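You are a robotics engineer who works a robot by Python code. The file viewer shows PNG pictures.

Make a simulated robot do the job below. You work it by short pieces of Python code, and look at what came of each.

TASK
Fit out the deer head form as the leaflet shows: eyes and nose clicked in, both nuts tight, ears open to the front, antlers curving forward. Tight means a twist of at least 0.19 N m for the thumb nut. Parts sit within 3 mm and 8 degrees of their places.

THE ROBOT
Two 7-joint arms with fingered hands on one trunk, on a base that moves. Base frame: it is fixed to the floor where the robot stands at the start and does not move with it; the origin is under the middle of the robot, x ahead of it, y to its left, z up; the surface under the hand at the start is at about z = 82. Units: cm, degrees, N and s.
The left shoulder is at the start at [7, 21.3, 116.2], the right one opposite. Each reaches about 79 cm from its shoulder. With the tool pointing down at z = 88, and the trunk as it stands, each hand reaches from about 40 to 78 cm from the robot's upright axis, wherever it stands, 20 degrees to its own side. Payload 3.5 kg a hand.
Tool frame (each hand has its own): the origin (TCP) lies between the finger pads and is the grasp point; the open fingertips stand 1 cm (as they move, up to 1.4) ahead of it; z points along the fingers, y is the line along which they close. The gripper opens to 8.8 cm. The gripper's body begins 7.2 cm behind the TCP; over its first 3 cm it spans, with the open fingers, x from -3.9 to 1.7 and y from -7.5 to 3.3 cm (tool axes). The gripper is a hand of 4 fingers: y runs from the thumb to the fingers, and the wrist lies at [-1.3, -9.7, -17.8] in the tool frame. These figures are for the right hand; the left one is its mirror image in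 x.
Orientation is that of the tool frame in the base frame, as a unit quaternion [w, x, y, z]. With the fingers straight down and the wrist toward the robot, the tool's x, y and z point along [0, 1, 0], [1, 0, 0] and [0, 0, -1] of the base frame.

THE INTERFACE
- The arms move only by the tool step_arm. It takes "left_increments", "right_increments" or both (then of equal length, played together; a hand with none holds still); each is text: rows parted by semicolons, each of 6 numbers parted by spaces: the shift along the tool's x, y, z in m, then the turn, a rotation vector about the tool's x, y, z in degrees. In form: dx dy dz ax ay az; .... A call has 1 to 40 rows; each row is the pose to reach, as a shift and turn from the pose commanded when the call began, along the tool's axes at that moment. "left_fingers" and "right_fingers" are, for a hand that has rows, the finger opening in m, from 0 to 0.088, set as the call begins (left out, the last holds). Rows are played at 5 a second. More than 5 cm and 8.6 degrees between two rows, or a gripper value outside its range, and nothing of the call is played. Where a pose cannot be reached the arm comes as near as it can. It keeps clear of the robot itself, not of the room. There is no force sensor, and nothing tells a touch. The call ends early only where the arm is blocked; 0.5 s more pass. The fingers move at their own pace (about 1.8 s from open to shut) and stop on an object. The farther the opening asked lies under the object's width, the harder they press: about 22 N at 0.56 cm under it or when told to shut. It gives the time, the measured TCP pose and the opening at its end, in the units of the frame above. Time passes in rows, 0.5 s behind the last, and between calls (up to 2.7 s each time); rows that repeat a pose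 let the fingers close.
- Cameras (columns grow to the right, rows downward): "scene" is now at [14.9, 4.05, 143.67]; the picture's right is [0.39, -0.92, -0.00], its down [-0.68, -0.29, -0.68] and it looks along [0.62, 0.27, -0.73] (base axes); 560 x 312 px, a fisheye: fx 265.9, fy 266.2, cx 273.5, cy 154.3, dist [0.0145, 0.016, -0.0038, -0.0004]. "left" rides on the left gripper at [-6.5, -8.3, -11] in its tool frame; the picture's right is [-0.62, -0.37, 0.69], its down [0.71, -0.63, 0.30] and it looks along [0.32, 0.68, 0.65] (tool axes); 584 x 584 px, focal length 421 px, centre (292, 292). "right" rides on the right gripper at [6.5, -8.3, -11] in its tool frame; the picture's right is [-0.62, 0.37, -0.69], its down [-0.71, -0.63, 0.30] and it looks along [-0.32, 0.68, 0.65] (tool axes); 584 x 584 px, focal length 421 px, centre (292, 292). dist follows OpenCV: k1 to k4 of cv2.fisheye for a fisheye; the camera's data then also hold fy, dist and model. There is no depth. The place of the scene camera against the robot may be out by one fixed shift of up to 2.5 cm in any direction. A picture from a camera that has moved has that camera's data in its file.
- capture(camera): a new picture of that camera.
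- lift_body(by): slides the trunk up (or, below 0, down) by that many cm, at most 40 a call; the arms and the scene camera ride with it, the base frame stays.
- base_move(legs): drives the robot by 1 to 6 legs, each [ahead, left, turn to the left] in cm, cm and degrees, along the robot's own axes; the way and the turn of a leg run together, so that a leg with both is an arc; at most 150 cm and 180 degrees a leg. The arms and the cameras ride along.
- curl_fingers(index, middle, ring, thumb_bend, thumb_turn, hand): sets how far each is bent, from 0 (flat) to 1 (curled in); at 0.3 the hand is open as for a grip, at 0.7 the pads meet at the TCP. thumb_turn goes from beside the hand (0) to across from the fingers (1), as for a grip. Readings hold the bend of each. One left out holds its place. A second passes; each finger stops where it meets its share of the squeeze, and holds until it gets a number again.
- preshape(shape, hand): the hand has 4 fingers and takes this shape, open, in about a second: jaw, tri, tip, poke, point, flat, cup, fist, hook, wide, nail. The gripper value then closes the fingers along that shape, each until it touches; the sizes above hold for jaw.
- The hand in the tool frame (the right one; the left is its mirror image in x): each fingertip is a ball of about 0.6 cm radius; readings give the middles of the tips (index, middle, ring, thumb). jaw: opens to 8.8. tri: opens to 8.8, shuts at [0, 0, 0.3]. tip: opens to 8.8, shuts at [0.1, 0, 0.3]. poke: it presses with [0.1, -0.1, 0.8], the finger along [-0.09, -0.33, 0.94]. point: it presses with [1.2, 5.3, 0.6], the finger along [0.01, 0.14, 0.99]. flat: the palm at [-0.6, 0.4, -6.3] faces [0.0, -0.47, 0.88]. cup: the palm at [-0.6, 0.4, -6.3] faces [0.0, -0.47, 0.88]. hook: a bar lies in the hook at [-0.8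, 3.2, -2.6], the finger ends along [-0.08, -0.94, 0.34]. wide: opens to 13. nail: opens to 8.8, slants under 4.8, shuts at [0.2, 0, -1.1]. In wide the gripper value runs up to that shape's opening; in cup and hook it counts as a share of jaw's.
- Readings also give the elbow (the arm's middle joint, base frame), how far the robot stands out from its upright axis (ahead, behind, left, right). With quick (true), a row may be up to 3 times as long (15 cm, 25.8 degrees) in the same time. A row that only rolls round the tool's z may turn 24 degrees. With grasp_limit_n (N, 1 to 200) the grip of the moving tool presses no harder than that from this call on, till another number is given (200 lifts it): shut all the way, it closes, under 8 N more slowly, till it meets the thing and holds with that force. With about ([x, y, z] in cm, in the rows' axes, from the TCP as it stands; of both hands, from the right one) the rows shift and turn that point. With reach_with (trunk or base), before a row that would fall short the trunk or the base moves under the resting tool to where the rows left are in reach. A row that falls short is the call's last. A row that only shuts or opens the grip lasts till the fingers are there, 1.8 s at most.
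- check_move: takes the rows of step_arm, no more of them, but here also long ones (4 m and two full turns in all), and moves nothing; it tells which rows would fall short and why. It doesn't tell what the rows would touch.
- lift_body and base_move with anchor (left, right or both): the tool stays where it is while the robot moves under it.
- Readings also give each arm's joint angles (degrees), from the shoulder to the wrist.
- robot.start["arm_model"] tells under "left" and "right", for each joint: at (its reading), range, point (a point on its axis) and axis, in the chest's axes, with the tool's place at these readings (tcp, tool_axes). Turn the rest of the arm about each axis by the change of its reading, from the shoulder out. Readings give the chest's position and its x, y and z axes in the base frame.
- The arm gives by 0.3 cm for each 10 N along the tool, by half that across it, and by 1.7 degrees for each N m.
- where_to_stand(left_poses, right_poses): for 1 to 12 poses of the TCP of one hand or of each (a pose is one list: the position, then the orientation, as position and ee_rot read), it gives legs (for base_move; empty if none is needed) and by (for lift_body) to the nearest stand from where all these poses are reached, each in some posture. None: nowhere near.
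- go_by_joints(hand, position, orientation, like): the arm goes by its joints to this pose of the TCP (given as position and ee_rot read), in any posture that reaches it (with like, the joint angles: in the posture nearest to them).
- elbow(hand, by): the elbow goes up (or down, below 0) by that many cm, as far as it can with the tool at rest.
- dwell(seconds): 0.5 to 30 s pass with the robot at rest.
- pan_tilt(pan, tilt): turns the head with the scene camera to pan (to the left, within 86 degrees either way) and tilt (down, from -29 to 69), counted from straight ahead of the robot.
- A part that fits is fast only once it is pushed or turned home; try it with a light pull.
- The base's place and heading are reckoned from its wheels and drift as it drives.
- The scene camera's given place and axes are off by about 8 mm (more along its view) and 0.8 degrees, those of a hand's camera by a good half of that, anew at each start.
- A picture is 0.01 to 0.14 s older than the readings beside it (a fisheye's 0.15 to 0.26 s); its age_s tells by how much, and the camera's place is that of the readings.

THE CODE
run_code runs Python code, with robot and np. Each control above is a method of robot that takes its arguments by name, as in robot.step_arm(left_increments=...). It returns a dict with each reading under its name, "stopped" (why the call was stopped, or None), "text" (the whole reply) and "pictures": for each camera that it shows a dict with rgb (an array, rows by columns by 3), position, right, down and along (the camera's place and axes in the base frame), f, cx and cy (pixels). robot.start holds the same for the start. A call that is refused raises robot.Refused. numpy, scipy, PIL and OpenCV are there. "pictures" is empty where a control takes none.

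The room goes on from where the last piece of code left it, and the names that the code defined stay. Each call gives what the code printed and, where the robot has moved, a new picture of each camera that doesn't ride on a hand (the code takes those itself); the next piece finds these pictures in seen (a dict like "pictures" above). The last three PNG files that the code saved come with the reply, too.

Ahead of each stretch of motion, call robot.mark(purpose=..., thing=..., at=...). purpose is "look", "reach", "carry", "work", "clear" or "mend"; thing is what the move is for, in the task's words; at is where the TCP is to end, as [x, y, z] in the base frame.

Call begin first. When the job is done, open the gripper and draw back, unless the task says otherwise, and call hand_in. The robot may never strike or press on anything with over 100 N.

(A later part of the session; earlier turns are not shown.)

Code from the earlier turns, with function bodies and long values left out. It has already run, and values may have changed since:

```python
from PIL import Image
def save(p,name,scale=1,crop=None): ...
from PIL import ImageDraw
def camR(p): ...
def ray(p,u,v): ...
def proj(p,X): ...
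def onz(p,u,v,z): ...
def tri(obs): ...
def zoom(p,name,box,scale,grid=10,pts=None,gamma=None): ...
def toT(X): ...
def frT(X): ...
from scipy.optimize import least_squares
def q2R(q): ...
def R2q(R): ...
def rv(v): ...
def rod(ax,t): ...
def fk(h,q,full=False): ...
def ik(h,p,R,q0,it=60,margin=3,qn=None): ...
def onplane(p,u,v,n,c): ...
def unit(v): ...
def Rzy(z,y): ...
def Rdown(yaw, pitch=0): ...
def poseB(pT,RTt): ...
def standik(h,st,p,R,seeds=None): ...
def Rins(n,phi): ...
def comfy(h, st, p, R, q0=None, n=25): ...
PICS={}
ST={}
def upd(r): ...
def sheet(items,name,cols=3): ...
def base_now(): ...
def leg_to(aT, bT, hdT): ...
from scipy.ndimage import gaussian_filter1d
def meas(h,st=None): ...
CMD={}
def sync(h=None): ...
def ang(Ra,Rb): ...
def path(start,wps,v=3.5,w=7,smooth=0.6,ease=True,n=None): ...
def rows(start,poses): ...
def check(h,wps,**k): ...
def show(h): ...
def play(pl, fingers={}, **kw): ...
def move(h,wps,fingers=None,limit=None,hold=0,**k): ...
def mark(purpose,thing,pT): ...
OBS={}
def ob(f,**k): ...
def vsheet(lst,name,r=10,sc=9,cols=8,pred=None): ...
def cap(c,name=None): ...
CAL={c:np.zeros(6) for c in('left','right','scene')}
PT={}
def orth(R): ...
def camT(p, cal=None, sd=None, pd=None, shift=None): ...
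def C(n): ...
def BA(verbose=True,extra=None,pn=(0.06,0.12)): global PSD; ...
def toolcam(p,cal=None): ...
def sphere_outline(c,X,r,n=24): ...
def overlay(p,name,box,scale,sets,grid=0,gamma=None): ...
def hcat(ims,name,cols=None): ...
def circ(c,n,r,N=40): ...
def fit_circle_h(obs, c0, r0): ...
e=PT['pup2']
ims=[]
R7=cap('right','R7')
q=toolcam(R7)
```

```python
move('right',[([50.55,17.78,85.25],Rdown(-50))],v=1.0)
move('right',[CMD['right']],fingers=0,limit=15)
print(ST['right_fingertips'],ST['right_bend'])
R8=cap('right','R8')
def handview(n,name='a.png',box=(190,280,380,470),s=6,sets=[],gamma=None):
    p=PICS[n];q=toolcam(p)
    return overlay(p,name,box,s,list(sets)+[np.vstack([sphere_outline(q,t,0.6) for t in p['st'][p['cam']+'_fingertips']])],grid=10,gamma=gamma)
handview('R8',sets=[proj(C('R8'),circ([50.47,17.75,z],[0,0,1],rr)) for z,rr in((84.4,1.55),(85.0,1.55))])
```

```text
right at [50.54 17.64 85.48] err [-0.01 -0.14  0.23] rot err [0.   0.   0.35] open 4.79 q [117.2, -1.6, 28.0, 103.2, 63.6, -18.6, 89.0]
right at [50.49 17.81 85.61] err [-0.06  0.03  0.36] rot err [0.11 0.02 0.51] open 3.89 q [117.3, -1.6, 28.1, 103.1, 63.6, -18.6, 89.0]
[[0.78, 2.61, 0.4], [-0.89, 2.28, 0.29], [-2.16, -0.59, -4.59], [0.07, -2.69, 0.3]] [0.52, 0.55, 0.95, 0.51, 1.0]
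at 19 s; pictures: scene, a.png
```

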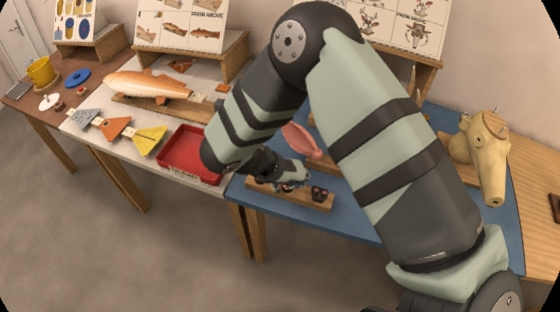

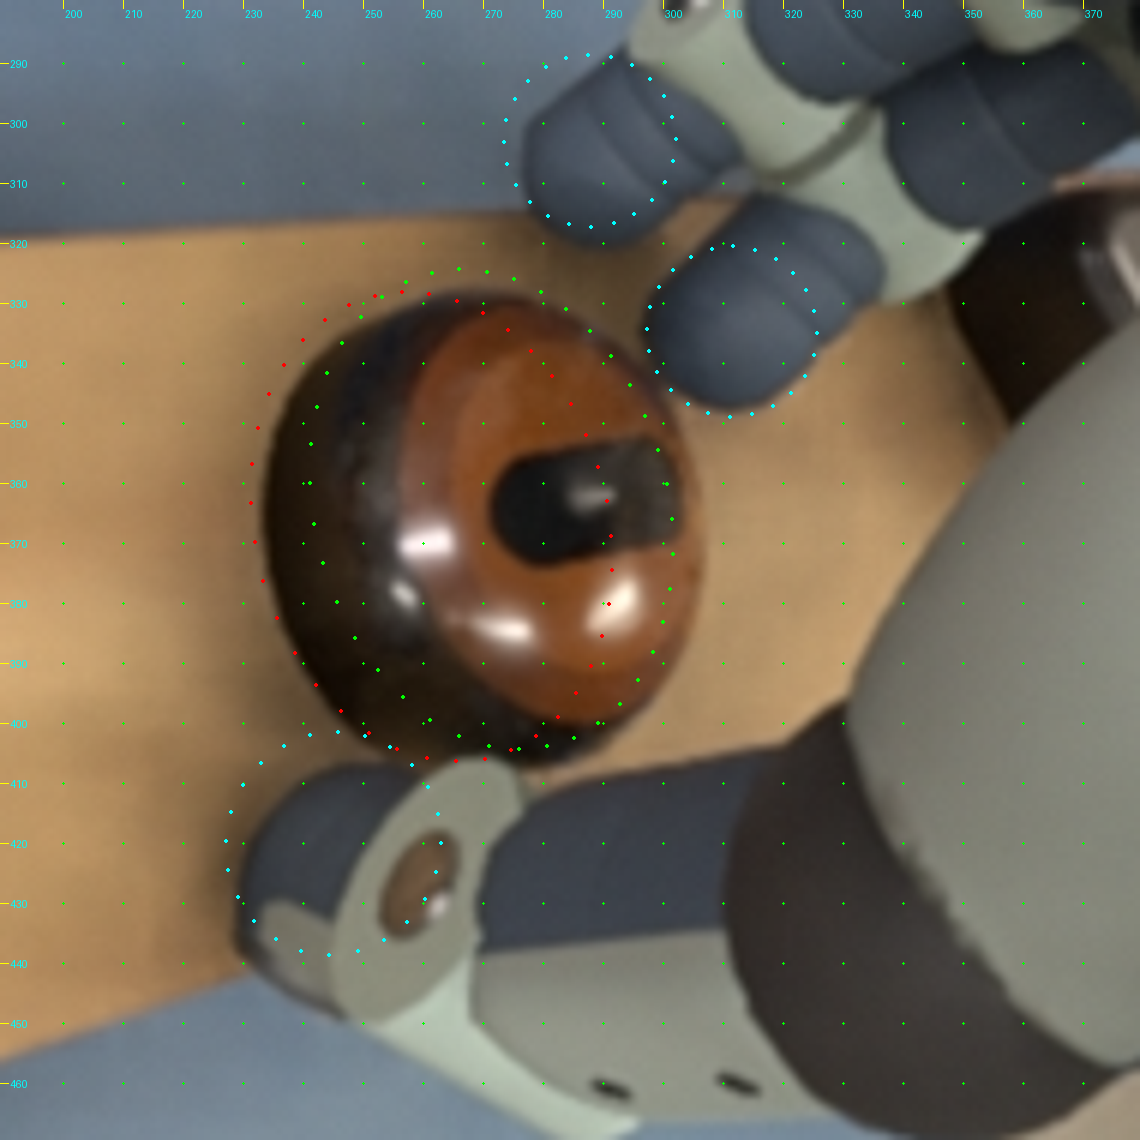

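```python
move('right',[([50.55,17.78,85.6],Rdown(-50))],fingers=0,limit=15,hold=2)
print(ST['right_fingertips'],ST['right_bend'],ST['time'])
R9=cap('right','R9')
handview('R9',sets=[proj(C('R9'),circ([50.47,17.75,z],[0,0,1],rr)) for z,rr in((84.4,1.55),(85.0,1.55))])
```

```text
right at [50.34 17.82 85.73] err [-0.21  0.04  0.13] rot err [-0.11 -0.02  0.51] open 2.46 q [117.6, -1.6, 28.2, 103.6, 63.7, -18.7, 89.1]
[[0.87, 1.87, 0.26], [-0.78, 1.59, 0.29], [-2.1, -0.65, -4.95], [-0.02, -1.89, 0.22]] [0.59, 0.62, 0.97, 0.58, 1.0] 20.3
at 20 s; pictures: scene, a.png
```

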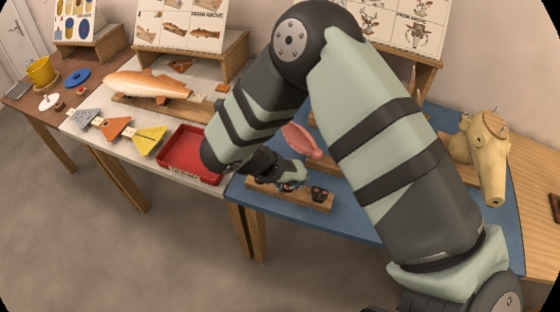

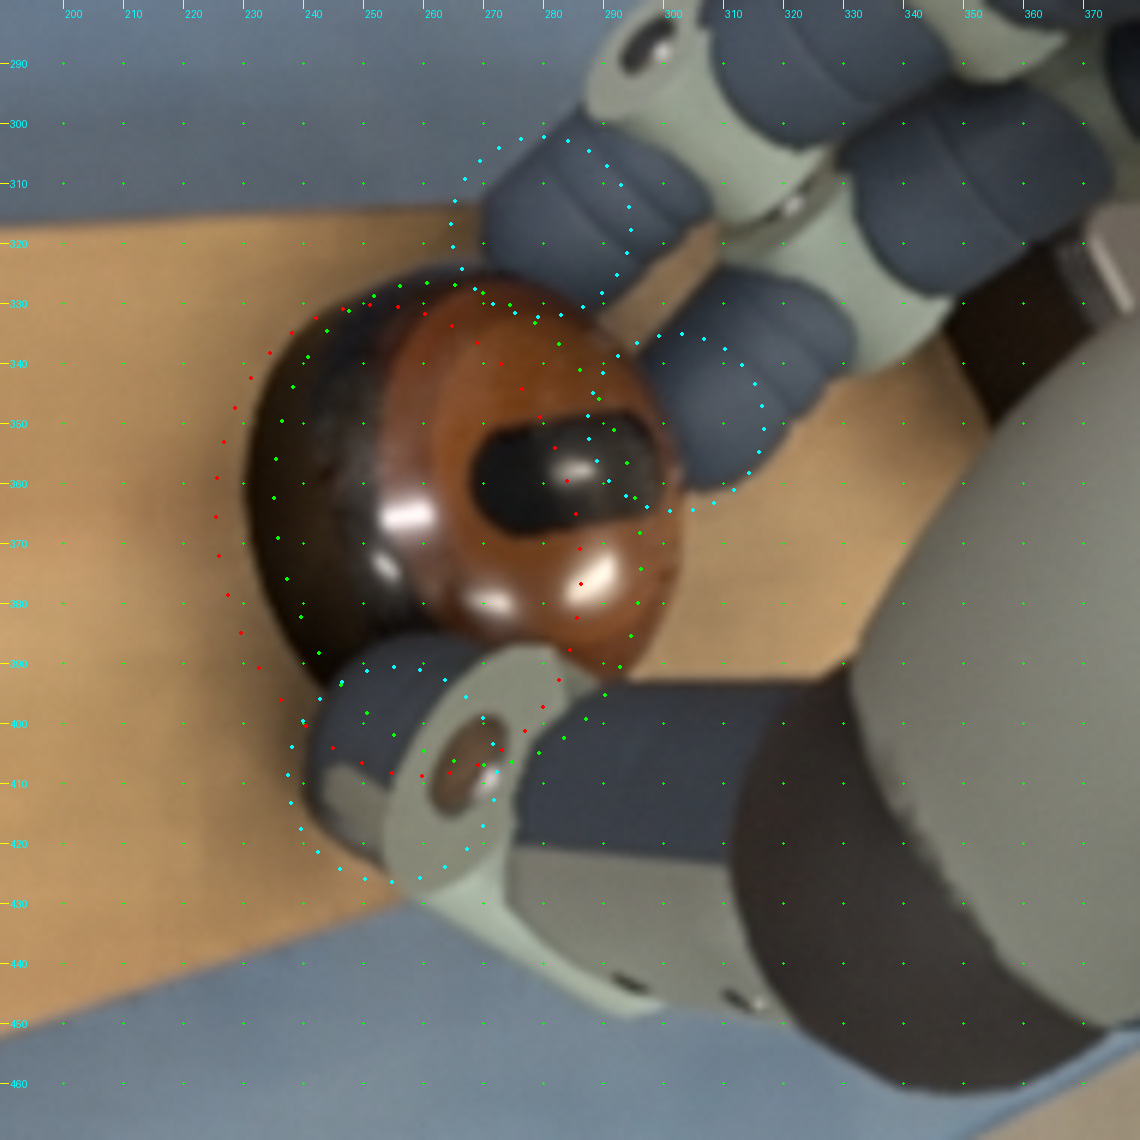

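```python
mark('carry','eye',[50.5,17.8,90])
move('right',[([50.53,17.78,89.5],Rdown(-50))],v=0.9)
print(ST['right_fingertips'],ST['right_bend'],ST['time'])
R10=cap('right','R10')
handview('R10',box=(150,280,380,470),s=5)
```

```text
right at [50.22 17.76 89.6 ] err [-0.31 -0.02  0.1 ] rot err [-0.11 -0.02  0.51] open 0.01 q [123.9, -0.5, 29.8, 106.6, 65.1, -22.2, 87.4]
[[0.71, 0.26, 0.28], [-0.73, 0.21, 0.27], [-2.12, -0.67, -4.69], [0.04, -0.3, 0.21]] [0.71, 0.71, 0.95, 0.7, 1.0] 22.0
at 22 s; pictures: scene, a.png
```

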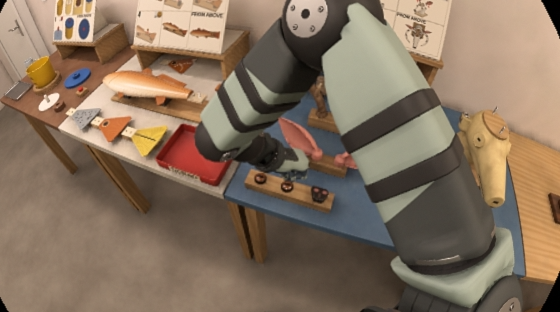

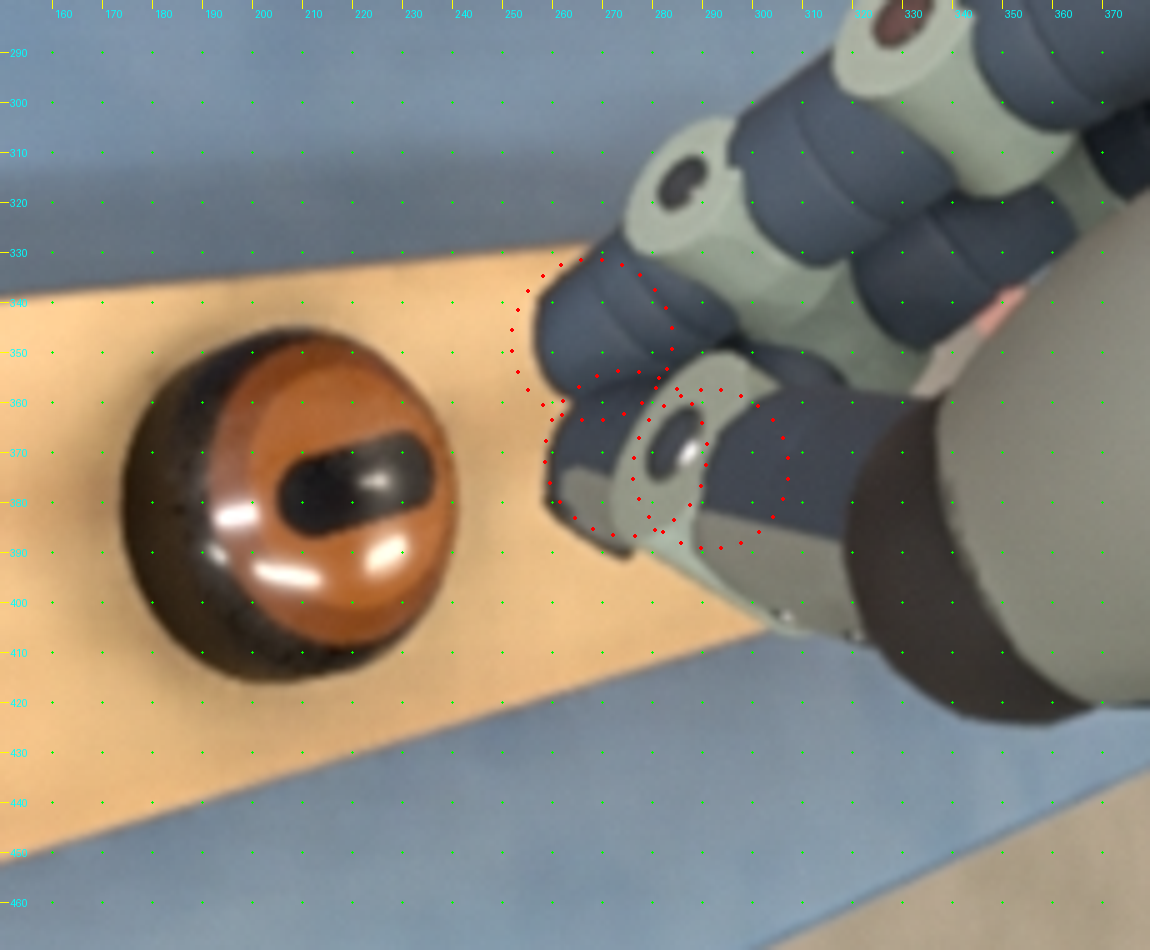

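```python
mark('mend','eye',[50.47,17.75,85.2])
upd(robot.preshape(shape='nail',hand='right'))
print(ST['right_fingertips'],ST['right_bend'],ST['right_opening'])
move('right',[([50.6,17.78,87.0],Rdown(-50))],v=1.2,fingers=4.0,hold=2)
print(ST['right_fingertips'],ST['right_bend'],ST['time'])
R11=cap('right','R11');S7=cap('scene','S7')
handview('R11',box=(170,250,400,480),s=5)
zoom(S7,'b.png',(240,140,340,220),12,0,gamma=0.7)
```

```text
[[0.18, 4.8, 0.24], [-0.72, -0.42, -3.95], [-2.12, -0.67, -4.69], [0.03, -4.62, 0.22]] [0.33, 0.93, 0.95, 0.36, 0.98] 7.54
right at [50.42 17.52 86.98] err [-0.18 -0.26 -0.02] rot err [-0.11 -0.02  0.51] open 3.96 q [119.9, -1.1, 28.6, 105.0, 64.0, -19.7, 88.7]
[[0.12, 2.58, -0.98], [-0.67, -0.25, -3.99], [-2.12, -0.67, -4.69], [0.02, -2.76, -1.07]] [0.61, 0.93, 0.95, 0.38, 1.0] 24.7
at 25 s; pictures: scene, a.png, b.png
```

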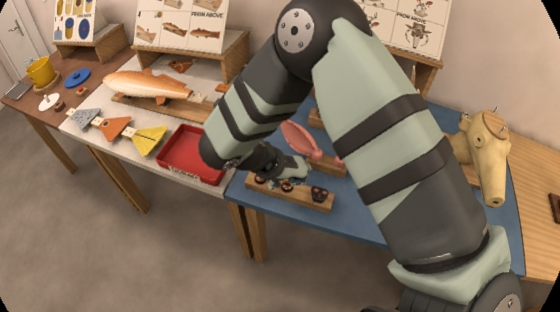

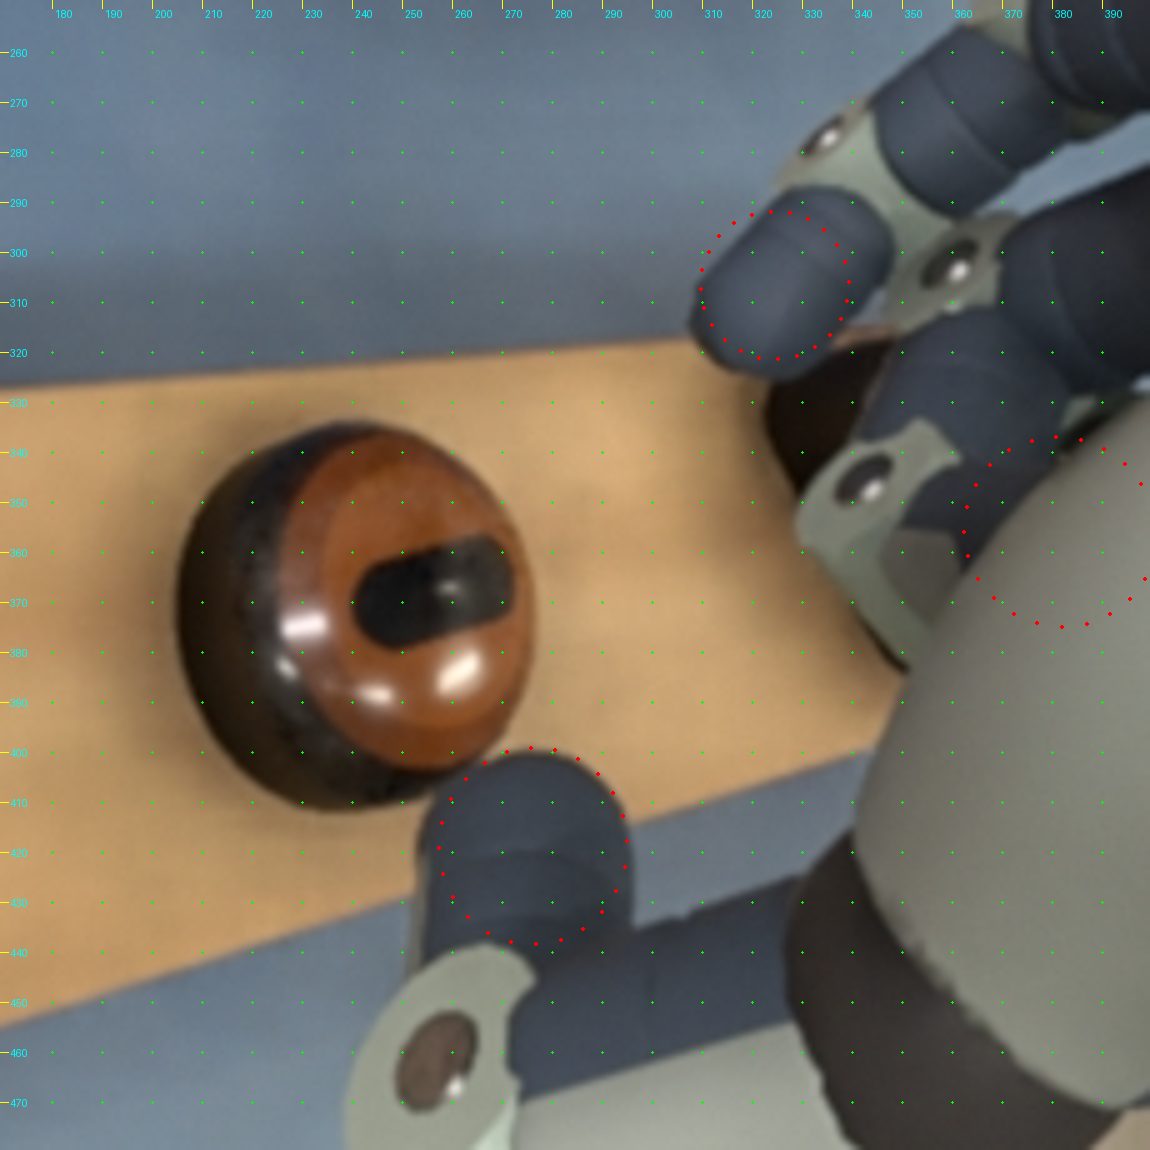

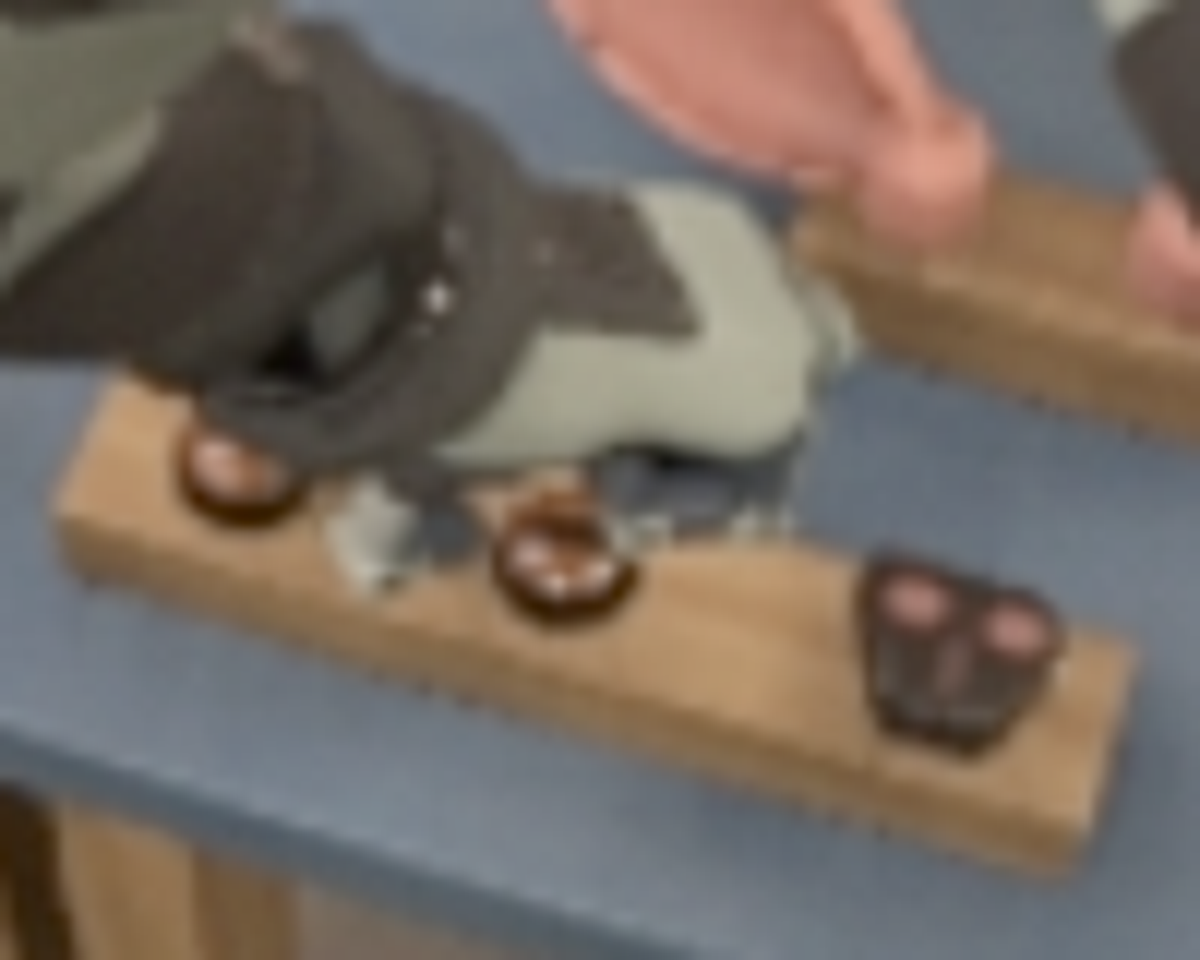

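```python
NOM={}
def nominal(h):
    qs=[toolcam(p,np.zeros(6)) for p in PICS.values() if p['cam']==h]
    o=np.mean([q['position'] for q in qs],0);R=orth(np.mean([camR(q) for q in qs],0));return o,R
o,R=nominal('right');print(o,np.round(R.T,4))
NOM['right']=(o,R)
Mx=np.diag([-1,1,1.]);NOM['left']=(Mx@o,Mx@R@Mx)
ol,Rl=nominal('left');print(ol,ang(Rl,NOM['left'][1]))
def TC(h):
    o,R=NOM[h];c=CAL[h];R2_=R@rv(c[3:]);return dict(position=o+R@c[:3],right=R2_[:,0],down=R2_[:,1],along=R2_[:,2],f=421.3,cx=292.,cy=292.)
def toolcam(p,cal=None): return TC(p['cam'])
def fuse(p):
    # average the two noisy readings (camera and TCP) of a hand picture
    if p['cam']=='scene' or p.get('_fused'): return
    camT(p);h=p['cam'];t,Rt=meas(h,p['st']);o,R=NOM[h]
    p['_p']=(p['_p']+t+Rt@o)/2;p['_R']=orth(p['_R']+Rt@R);p['_fused']=True
for p in PICS.values(): fuse(p)
_cap2=cap
def cap(c,name=None):
    p=_cap2(c,name);fuse(p);return p
def toolpose(n):
    c=C(n);q=TC(PICS[n]['cam']);R=camR(c)@camR(q).T;return c['position']-R@q['position'],R
ob('earblkFRt',R7=(379,205));ob('earblkFLb',R7=(215.5,200.5));ob('earblkFRb',R7=(342,224));ob('baseBL',R7=(428,44));ob('baseFR',R7=(513,192.5));ob('pup2',R7=(277.5,368.5))
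ob('earblkFLt',R4=(166,314),R5=(167,243),R6=(214,192),R7=(254,171.5))
BA(False)
for n in('R7','R8','R9','R10','R11'): print(n,toolpose(n)[0])
print(PT['pup2'],PT['eblkBR'],PT['eblkFR'])
q=TC('right')
print('thumb joint',onplane(q,257,461,[1,0,0],0.7),'index joint',onplane(q,335,277,[1,0,0],0.75))
print('thumb joint tri',onplane(q,267,407,[1,0,0],0.7),'nail corner',onplane(q,253,428,[1,0,0],0.4),onplane(q,240,412,[1,0,0],0.4))
t,R=toolpose('R11')
e=onz(C('R11'),256.5,368,85.75);print('eye',e,'in tool',R.T@(e-t))
a,b=[onz(C('R11'),*p,85.7) for p in[(240,372),(272.5,363)]];print(np.degrees(np.arctan2((a-b)[1],(a-b)[0])))
overlay(R11,'a.png',(190,320,300,430),9,[proj(C('R11'),circ([e[0],e[1],z],[0,0,1],rr)) for z,rr in((84.4,1.52),(85.0,1.52),(85.4,1.25))])
```

```text
[  6.49  -8.28 -10.91] [[-0.62  0.37 -0.69]
 [-0.71 -0.63  0.3 ]
 [-0.33  0.68  0.65]]
[ -6.44  -8.18 -11.06] 0.10138603758448236
rms 0.5617112041188216 prior rms 0.4436712984752008 it 8
  outlier earblkFLt R5 [2.18 0.03]
left [ 0.26  0.04 -0.04  0.    0.19  0.29] +- [0.25 0.25 0.3  0.23 0.21 0.21]
right [-0.12 -0.03 -0.93 -0.26 -0.09  0.34] +- [0.19 0.14 0.19 0.2  0.15 0.18]
R7 [50.64 17.78 86.01]
R8 [50.45 17.83 85.59]
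R9 [50.39 17.75 85.73]
R10 [50.25 17.69 89.53]
R11 [50.41 17.64 86.99]
[50.53 17.8  85.68] [52.46  6.36 84.57] [48.07  6.23 84.34]
thumb joint [ 0.7  -4.58 -2.21] index joint [ 0.75  3.47 -1.81]
thumb joint tri [ 0.7  -2.74 -1.46] nail corner [ 0.4  -3.2  -0.79] [ 0.4  -2.43  0.44]
eye [50.52 17.9  85.75] in tool [ 0.25 -0.12  1.24]
92.82059524982367
at 25 s; pictures: a.png
```

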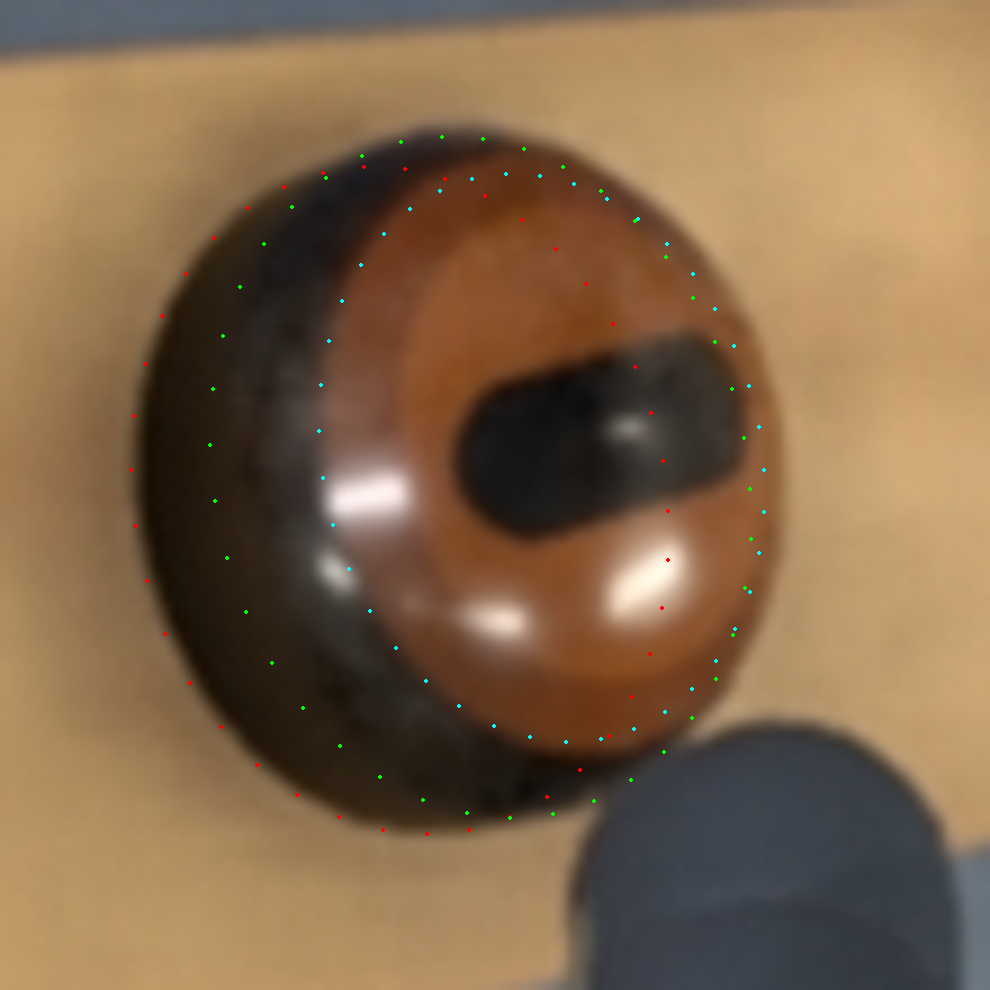

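```python
move('right',[([50.64,17.9,85.0],Rdown(-50)),([50.62,17.9,84.3],Rdown(-50))],v=1.0)
R12=cap('right','R12');print(ST['right_fingertips'],toolpose('R12')[0])
handview('R12',box=(230,270,380,450),s=6)
```

```text
right at [50.4  17.84 84.5 ] err [-0.22 -0.06  0.2 ] rot err [-0.11 -0.02  0.51] open 4.07 q [115.4, -2.4, 27.4, 101.9, 62.9, -17.9, 89.5]
[[0.07, 2.58, -0.91], [-0.67, -0.25, -3.99], [-2.11, -0.63, -4.62], [0.07, -2.73, -1.24]] [50.42 17.88 84.41]
at 26 s; pictures: scene, a.png
```

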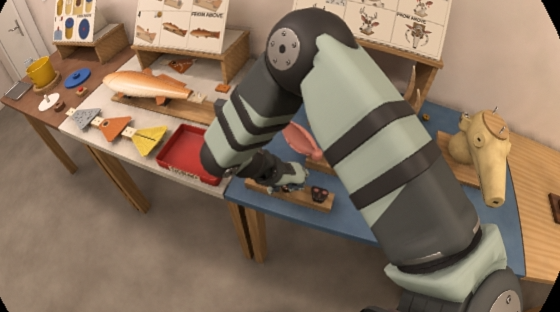

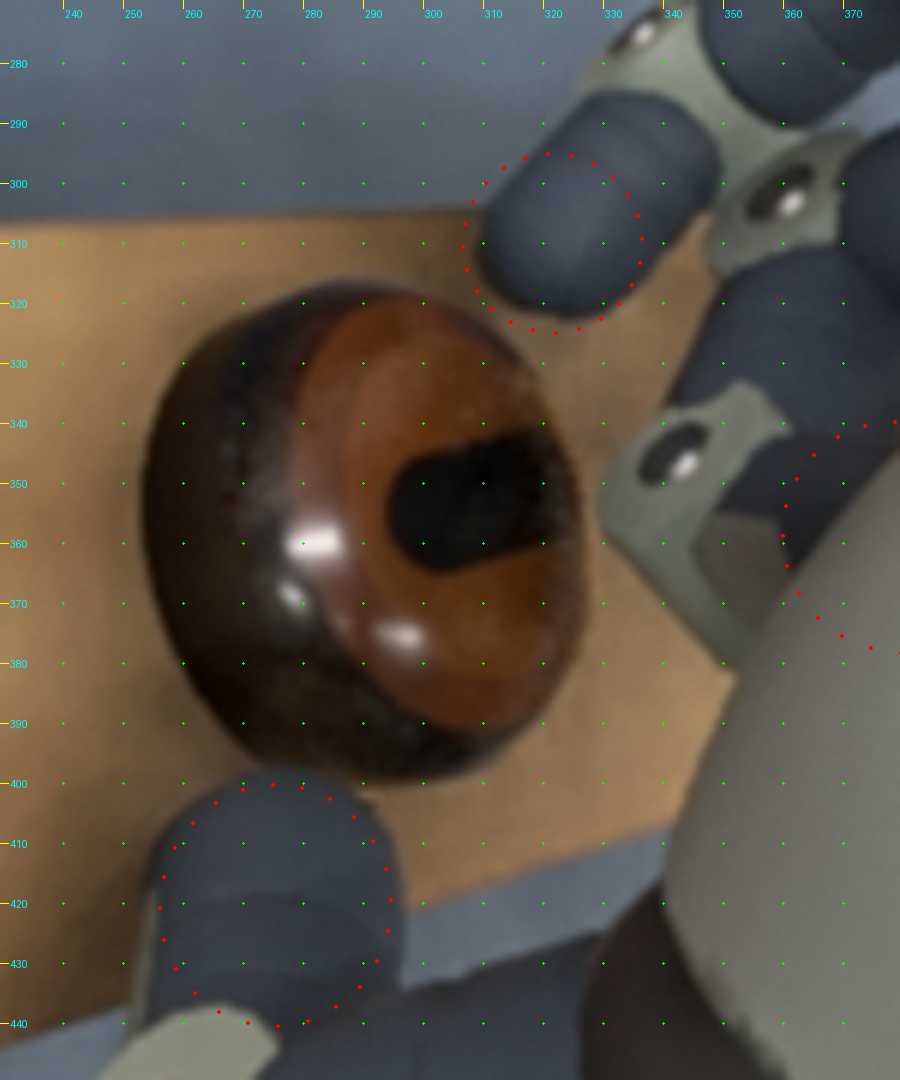

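```python
move('right',[([50.66,17.92,84.15],Rdown(-50))],v=1.0)
move('right',[CMD['right']],fingers=0,limit=5,hold=4)
R13=cap('right','R13');print(ST['right_fingertips'],toolpose('R13')[0],ST['time'])
handview('R13',box=(230,270,380,450),s=6,gamma=0.7)
```

```text
right at [50.57 17.93 84.13] err [-0.09  0.01 -0.02] rot err [-0.11 -0.02  0.51] open 4.07 q [115.2, -2.4, 27.3, 101.8, 62.8, -17.8, 89.5]
right at [50.55 17.95 84.18] err [-0.11  0.03  0.03] rot err [-0.02  0.11  0.51] open 2.5 q [115.2, -2.3, 27.3, 101.9, 62.8, -17.8, 89.5]
[[0.22, 1.77, -1.0], [-0.78, -0.36, -4.63], [-2.09, -0.58, -5.19], [0.13, -2.0, -1.05]] [50.48 17.94 84.24] 28.6
at 29 s; pictures: scene, a.png
```

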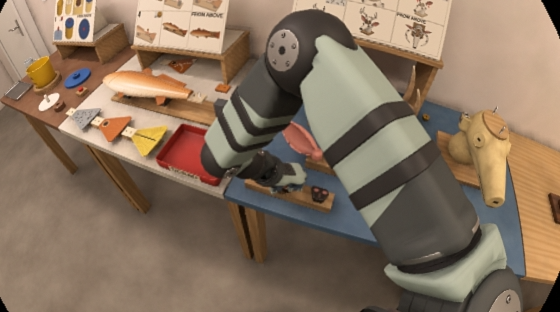

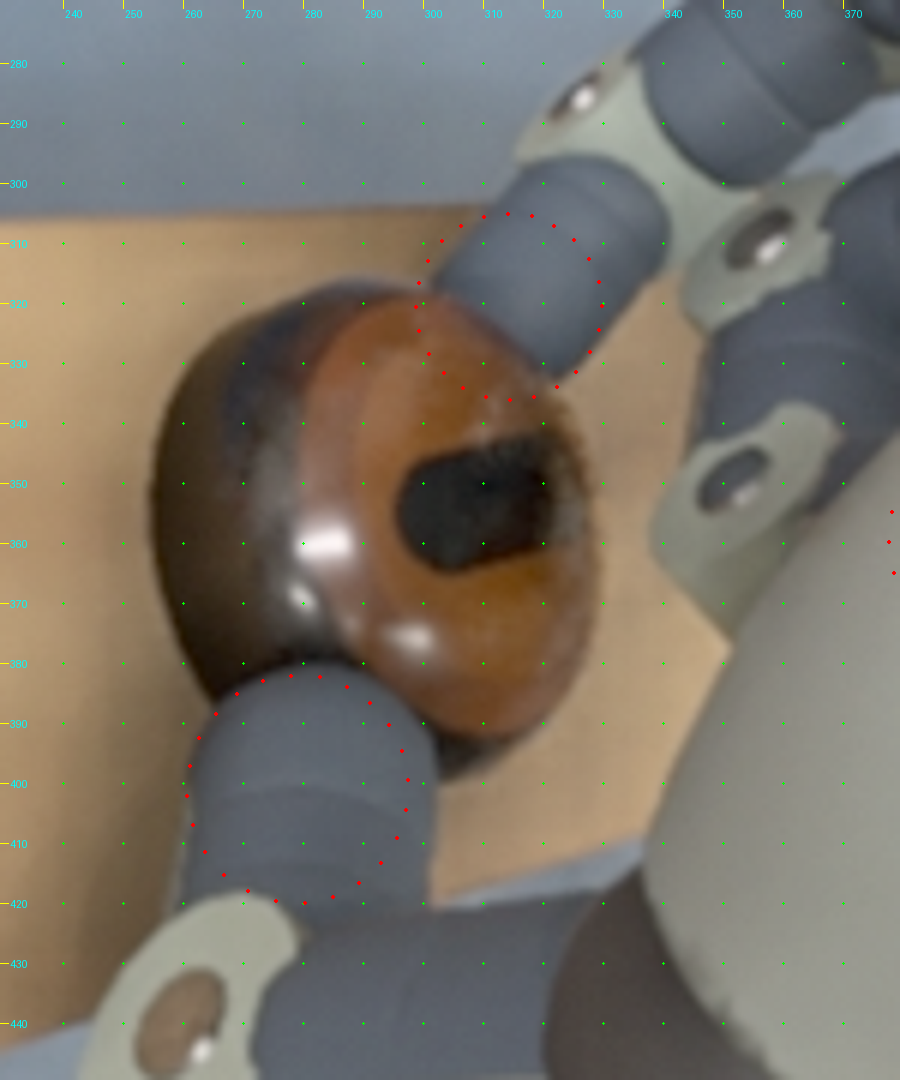

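```python
mark('carry','eye',[50.6,17.9,89])
move('right',[([50.68,17.94,85.0],Rdown(-50))],v=0.4)
R14=cap('right','R14');print(ST['right_fingertips'],toolpose('R14')[0],ST['time'])
handview('R14',box=(230,270,380,450),s=6,gamma=0.7)
```

```text
right at [50.43 17.89 85.1 ] err [-0.25 -0.05  0.1 ] rot err [-0.11 -0.02  0.51] open 2.48 q [116.5, -2.1, 27.6, 102.4, 63.1, -18.5, 89.1]
[[0.22, 1.77, -1.0], [-0.68, -0.16, -4.77], [-2.12, -0.56, -5.3], [0.13, -2.0, -1.05]] [50.48 17.88 85.1 ] 29.6
at 30 s; pictures: scene, a.png
```

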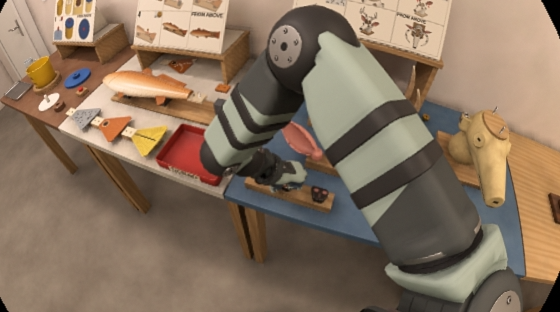

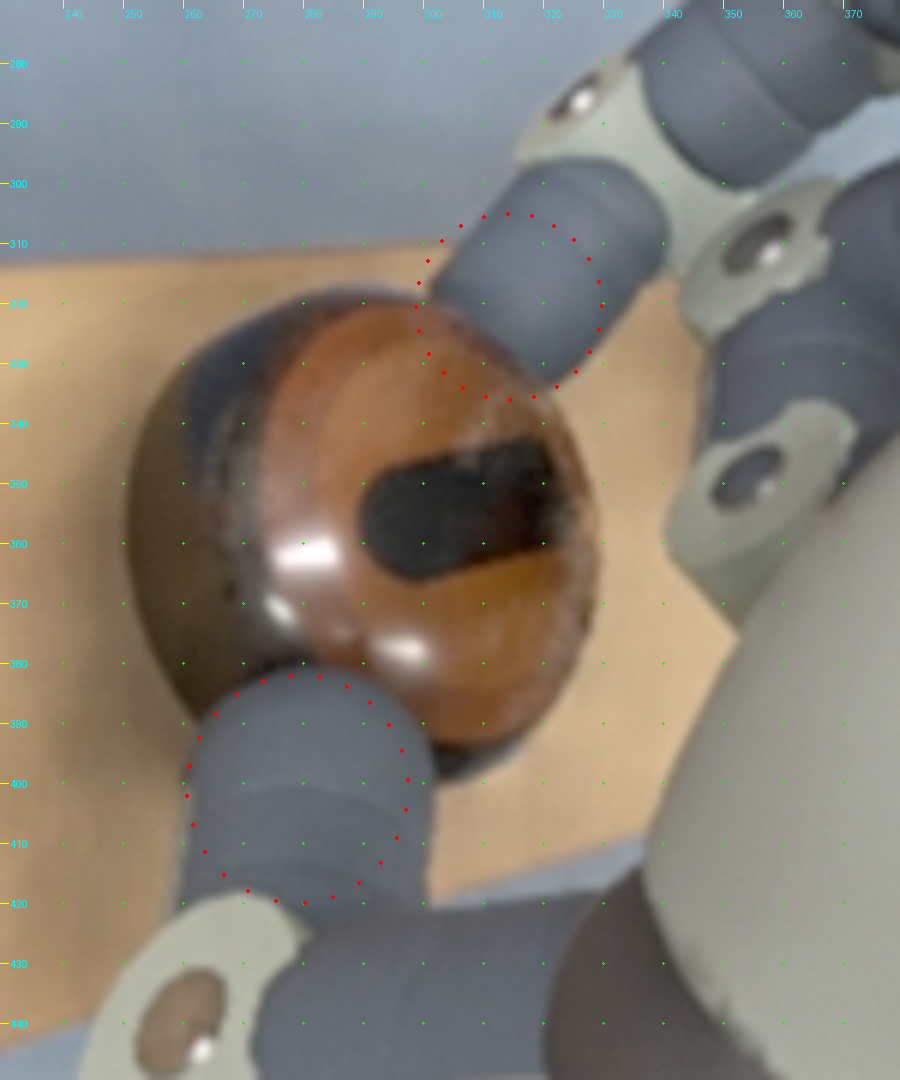

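```python
from scipy.ndimage import map_coordinates,gaussian_filter
from scipy.spatial import ConvexHull
def resample(poly,N,closed=True):
    P_=np.vstack([poly,poly[:1]]) if closed else poly
    s=np.r_[0,np.cumsum(np.linalg.norm(np.diff(P_,axis=0),axis=1))];t=np.linspace(0,s[-1],N,endpoint=not closed)
    return np.array([np.interp(t,s,P_[:,k]) for k in range(P_.shape[1])]).T
def normals(uv):
    t=np.roll(uv,-1,0)-np.roll(uv,1,0);t/=np.linalg.norm(t,axis=1)[:,None]+1e-9;n=np.c_[t[:,1],-t[:,0]]
    if np.mean(np.sum(n*(uv-uv.mean(0)),1))<0: n=-n
    return n
def edge_search(img,uv,n,L,sign=0,minc=6):
    s=np.arange(-L,L+.01,.25);X=uv[:,None,:]+s[None,:,None]*n[:,None,:]
    im=img if img.ndim==3 else img[...,None]
    prof=np.stack([map_coordinates(im[...,k],[X[...,1],X[...,0]],order=1,mode='nearest') for k in range(im.shape[2])],-1)
    g=gaussian_filter1d(prof,3,axis=1,order=1,mode='nearest')*4
    m=np.linalg.norm(g,axis=2) if sign==0 else sign*g.sum(2)
    i=(m*np.exp(-.5*(s/(1.2*L))**2)).argmax(1);st=m[np.arange(len(i)),i]
    ok=(st>minc)&(i>0)&(i<len(s)-1)
    return uv+s[i][:,None]*n,ok
def dist_poly(pts,poly):
    a=poly;b=np.roll(poly,-1,0);d=b-a;L2=(d**2).sum(1)+1e-12
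    t=np.clip(((pts[:,None]-a[None])*d[None]).sum(2)/L2,0,1);q=a[None]+t[...,None]*d[None];D=np.linalg.norm(pts[:,None]-q,axis=2);i=D.argmin(1);k=np.arange(len(i))
    sg=np.sign(d[i,0]*(pts-q[k,i])[:,1]-d[i,1]*(pts-q[k,i])[:,0]);area=np.sum(a[:,0]*b[:,1]-a[:,1]*b[:,0])
    return D[k,i]*sg*np.sign(area)
EYE=np.array([1.52,0.7,1.4,1.33,0.85,0.33]) # r0,h1,H,iris r,pupil half length, half width ; frame: z out of the face, x along pupil
def eye_curves(sh):
    r0,h1,H,ri,pl,pw=sh;t=np.linspace(0,2*np.pi,72,endpoint=False);cs=np.c_[np.cos(t),np.sin(t)]
    hz=lambda r:h1+(H-h1)*np.sqrt(np.maximum(1-(r/r0)**2,0))
    body=[np.c_[cs*r0,np.zeros(72)]]+[np.c_[cs*r0*np.cos(a),np.full(72,h1+(H-h1)*np.sin(a))] for a in np.radians([0,12,24,36,48,60,72])]
    iris=np.c_[cs*ri,np.full(72,hz(ri))]
    pu=resample(cs*pw+np.c_[np.sign(cs[:,0]+1e-9)*(pl-pw),np.zeros(72)],48);pup=np.c_[pu,hz(np.linalg.norm(pu,axis=1))]
    def nrm(Q): n=np.c_[Q[:,:2]/r0**2,(Q[:,2]-h1)/(H-h1)**2];return n/np.linalg.norm(n,axis=1)[:,None]
    return np.vstack(body),iris,pup,nrm(iris),nrm(pup)
def eye_proj(c,p,R,sh):
    body,iris,pup,ni,npu=eye_curves(sh);b=proj(c,body@R.T+p);sil=b[ConvexHull(b).vertices]
    v=unit(R.T@(c['position']-p))
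    return [(sil,None),(proj(c,iris@R.T+p),ni@v>0.25),(proj(c,pup@R.T+p),npu@v>0.3)]
def eye_edges(rgb,c,p,R,sh,L,mask=None):
    a=rgb.astype(float);red=a[...,0]-a[...,2];out=[]
    for k,(uv,vis) in enumerate(eye_proj(c,p,R,sh)):
        if k==0: uv=resample(uv,90);vis=np.ones(90,bool)
        n=normals(uv);e,ok=edge_search(a,uv,n,L,0,5) if k==0 else edge_search(red,uv,n,L,-1 if k==1 else 1,3)
        ok&=vis
        if mask is not None: ok&=mask(uv)
        out.append(e[ok])
    return out
def fit_eye(rgb,c,p,R,mask=None,prior=None,Ls=(6,4,2.5,2)):
    for L in Ls:
        E=eye_edges(rgb,c,p,R,EYE,L,mask)
        def res(x):
            pp,RR=p+x[:3],R@rv(x[3:]*10)
            r=[dist_poly(e,cv[0]) for e,cv in zip(E,eye_proj(c,pp,RR,EYE)) if len(e)]
            return np.concatenate(r+([prior(pp,RR)] if prior else []))
        s=least_squares(res,np.zeros(6),loss='soft_l1',f_scale=0.5,diff_step=None,x_scale=0.1);p,R=p+s.x[:3],R@rv(s.x[3:]*10)
    return p,R,E,np.sqrt(np.mean(s.fun**2))
def fingermask(p,r=0.85,q=None):
    q=q or TC(p['cam']);tips=np.array(p['st'][p['cam']+'_fingertips']);th=tips[3]
    pts=[(t,r) for t in tips[:2]]+[(th+k*np.array([0,-1.8,-1.15]),r+.05) for k in np.linspace(0,1,6)]
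    cs=[(proj(q,t),rr*421/np.linalg.norm(t-q['position'])) for t,rr in pts]
    return lambda uv: np.all([np.linalg.norm(uv-c,axis=1)>rr for c,rr in cs],0)
# calibrate the shape on the eyes as they lay flat
views=[('R6',[50.65,24.85]),('R7',[50.65,24.85]),('R5',[50.5,17.78]),('R6',[50.5,17.78]),('R7',[50.5,17.78]),('R11',[50.52,17.9]),('R12',[50.52,17.9])]
X=[np.r_[v[1],84.4,88 if v[0] not in('R11','R12') else 93] for v in views]
for L in(5,3,2):
    Es=[eye_edges(PICS[n]['rgb'],C(n),x[:3],rv([0,0,x[3]]),EYE,L,fingermask(PICS[n])) for (n,_),x in zip(views,X)];cs=[C(n) for n,_ in views]
    def res(y):
        return np.concatenate([dist_poly(e,cv[0]) for k in range(len(views)) for e,cv in zip(Es[k],eye_proj(cs[k],y[6+4*k:9+4*k],rv([0,0,y[9+4*k]]),y[:6])) if len(e)]+[(y[8::4]-84.4)*60])
    s=least_squares(res,np.r_[EYE,np.concatenate(X)],loss='soft_l1',f_scale=.5);EYE=s.x[:6];X=list(s.x[6:].reshape(-1,4))
print(EYE,np.array(X),np.sqrt(np.mean(s.fun**2)))
def eyeview(n,c,p,R,E=None,r=55,s=5):
    u,v=proj(c,p+R[:,2]*.6);cv=eye_proj(c,p,R,EYE)
    return overlay(PICS[n],None,(u-r,v-r,u+r,v+r),s,[np.vstack([resample(cv[0][0],60),cv[1][0][cv[1][1]],cv[2][0]])]+([np.vstack(E)] if E else []),gamma=.75)
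ims=[eyeview('R7',C('R7'),X[1][:3],rv([0,0,X[1][3]]),Es[1],68,4)]
t,Rt=toolpose('R12');p0=Rt.T@(X[-1][:3]-t);Re=Rt.T@rv([0,0,X[-1][3]])
for n in('R12','R13','R14'):
    p,R,E,rms=fit_eye(PICS[n]['rgb'],TC('right'),p0,Re,fingermask(PICS[n]));print(n,p,'axis',R[:,2],'pupil',R[:,0],rms);ims.append(eyeview(n,TC('right'),p,R,E))
hcat(ims,'a.png',2)
```

```text
[1.53 0.53 1.48 1.3  0.85 0.34] [[50.65 24.89 84.41 89.27]
 [50.65 24.85 84.4  89.23]
 [50.52 17.76 84.39 89.09]
 [50.52 17.84 84.4  88.79]
 [50.52 17.83 84.39 89.07]
 [50.52 17.86 84.4  93.95]
 [50.54 17.75 84.41 93.54]] 0.28661206410433115
R12 [ 0.07  0.09 -0.07] axis [-0.02  0.02 -1.  ] pupil [ 0.6  -0.8  -0.03] 0.2439491337402695
R13 [ 0.07  0.06 -0.19] axis [-0.02  0.   -1.  ] pupil [ 0.62 -0.79 -0.01] 0.2156714576436697
R14 [ 0.05  0.04 -0.13] axis [ 0.07 -0.08 -0.99] pupil [ 0.62 -0.77  0.1 ] 0.20470326295677313
at 30 s; pictures: a.png
```

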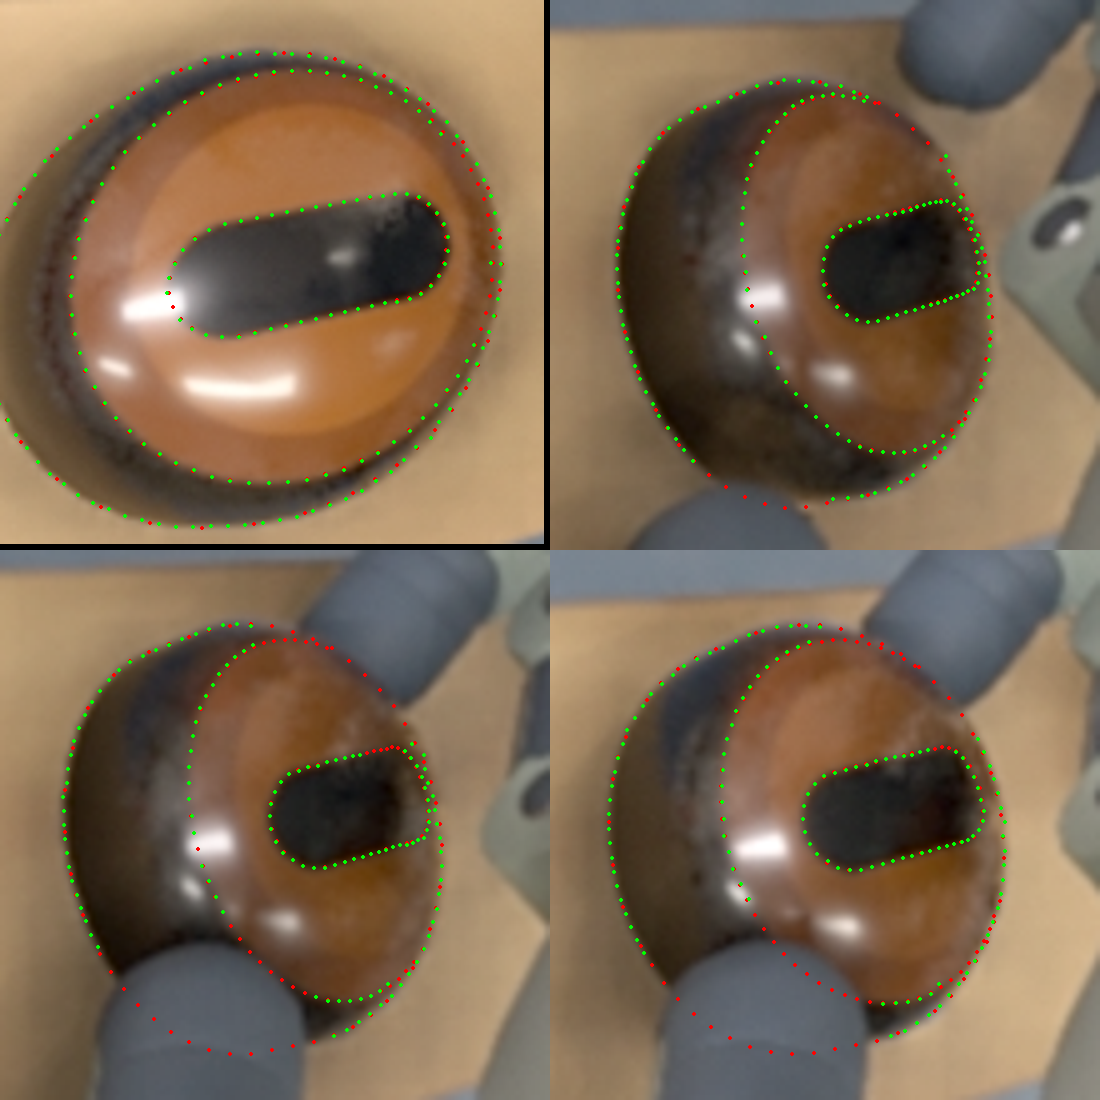

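```python
move('right',[([50.74,17.97,86.6],Rdown(-50))],v=0.5)
R15=cap('right','R15');print(ST['right_fingertips'],toolpose('R15')[0],ST['time'])
pe,Re,E,rms=fit_eye(R15['rgb'],TC('right'),p,R,fingermask(R15));print(pe,'axis',Re[:,2],'pupil',Re[:,0],rms)
hcat([eyeview('R15',TC('right'),pe,Re,E,70,5),zoom(R15,None,(170,290,310,430),5,10)],'a.png')
S8=cap('scene','S8');zoom(S8,'b.png',(250,150,330,210),14,0,gamma=.7)
```

```text
right at [50.54 17.89 86.76] err [-0.2  -0.08  0.16] rot err [-0.11 -0.02  0.51] open 2.48 q [119.3, -1.5, 28.2, 103.9, 63.7, -19.9, 88.3]
[[0.22, 1.77, -1.0], [-0.68, -0.16, -4.77], [-2.12, -0.56, -5.3], [0.13, -2.0, -1.05]] [50.59 17.88 86.71] 30.8
[ 0.05  0.05 -0.11] axis [ 0.05 -0.07 -1.  ] pupil [ 0.63 -0.77  0.09] 0.24022977146601437
at 31 s; pictures: scene, a.png, b.png
```

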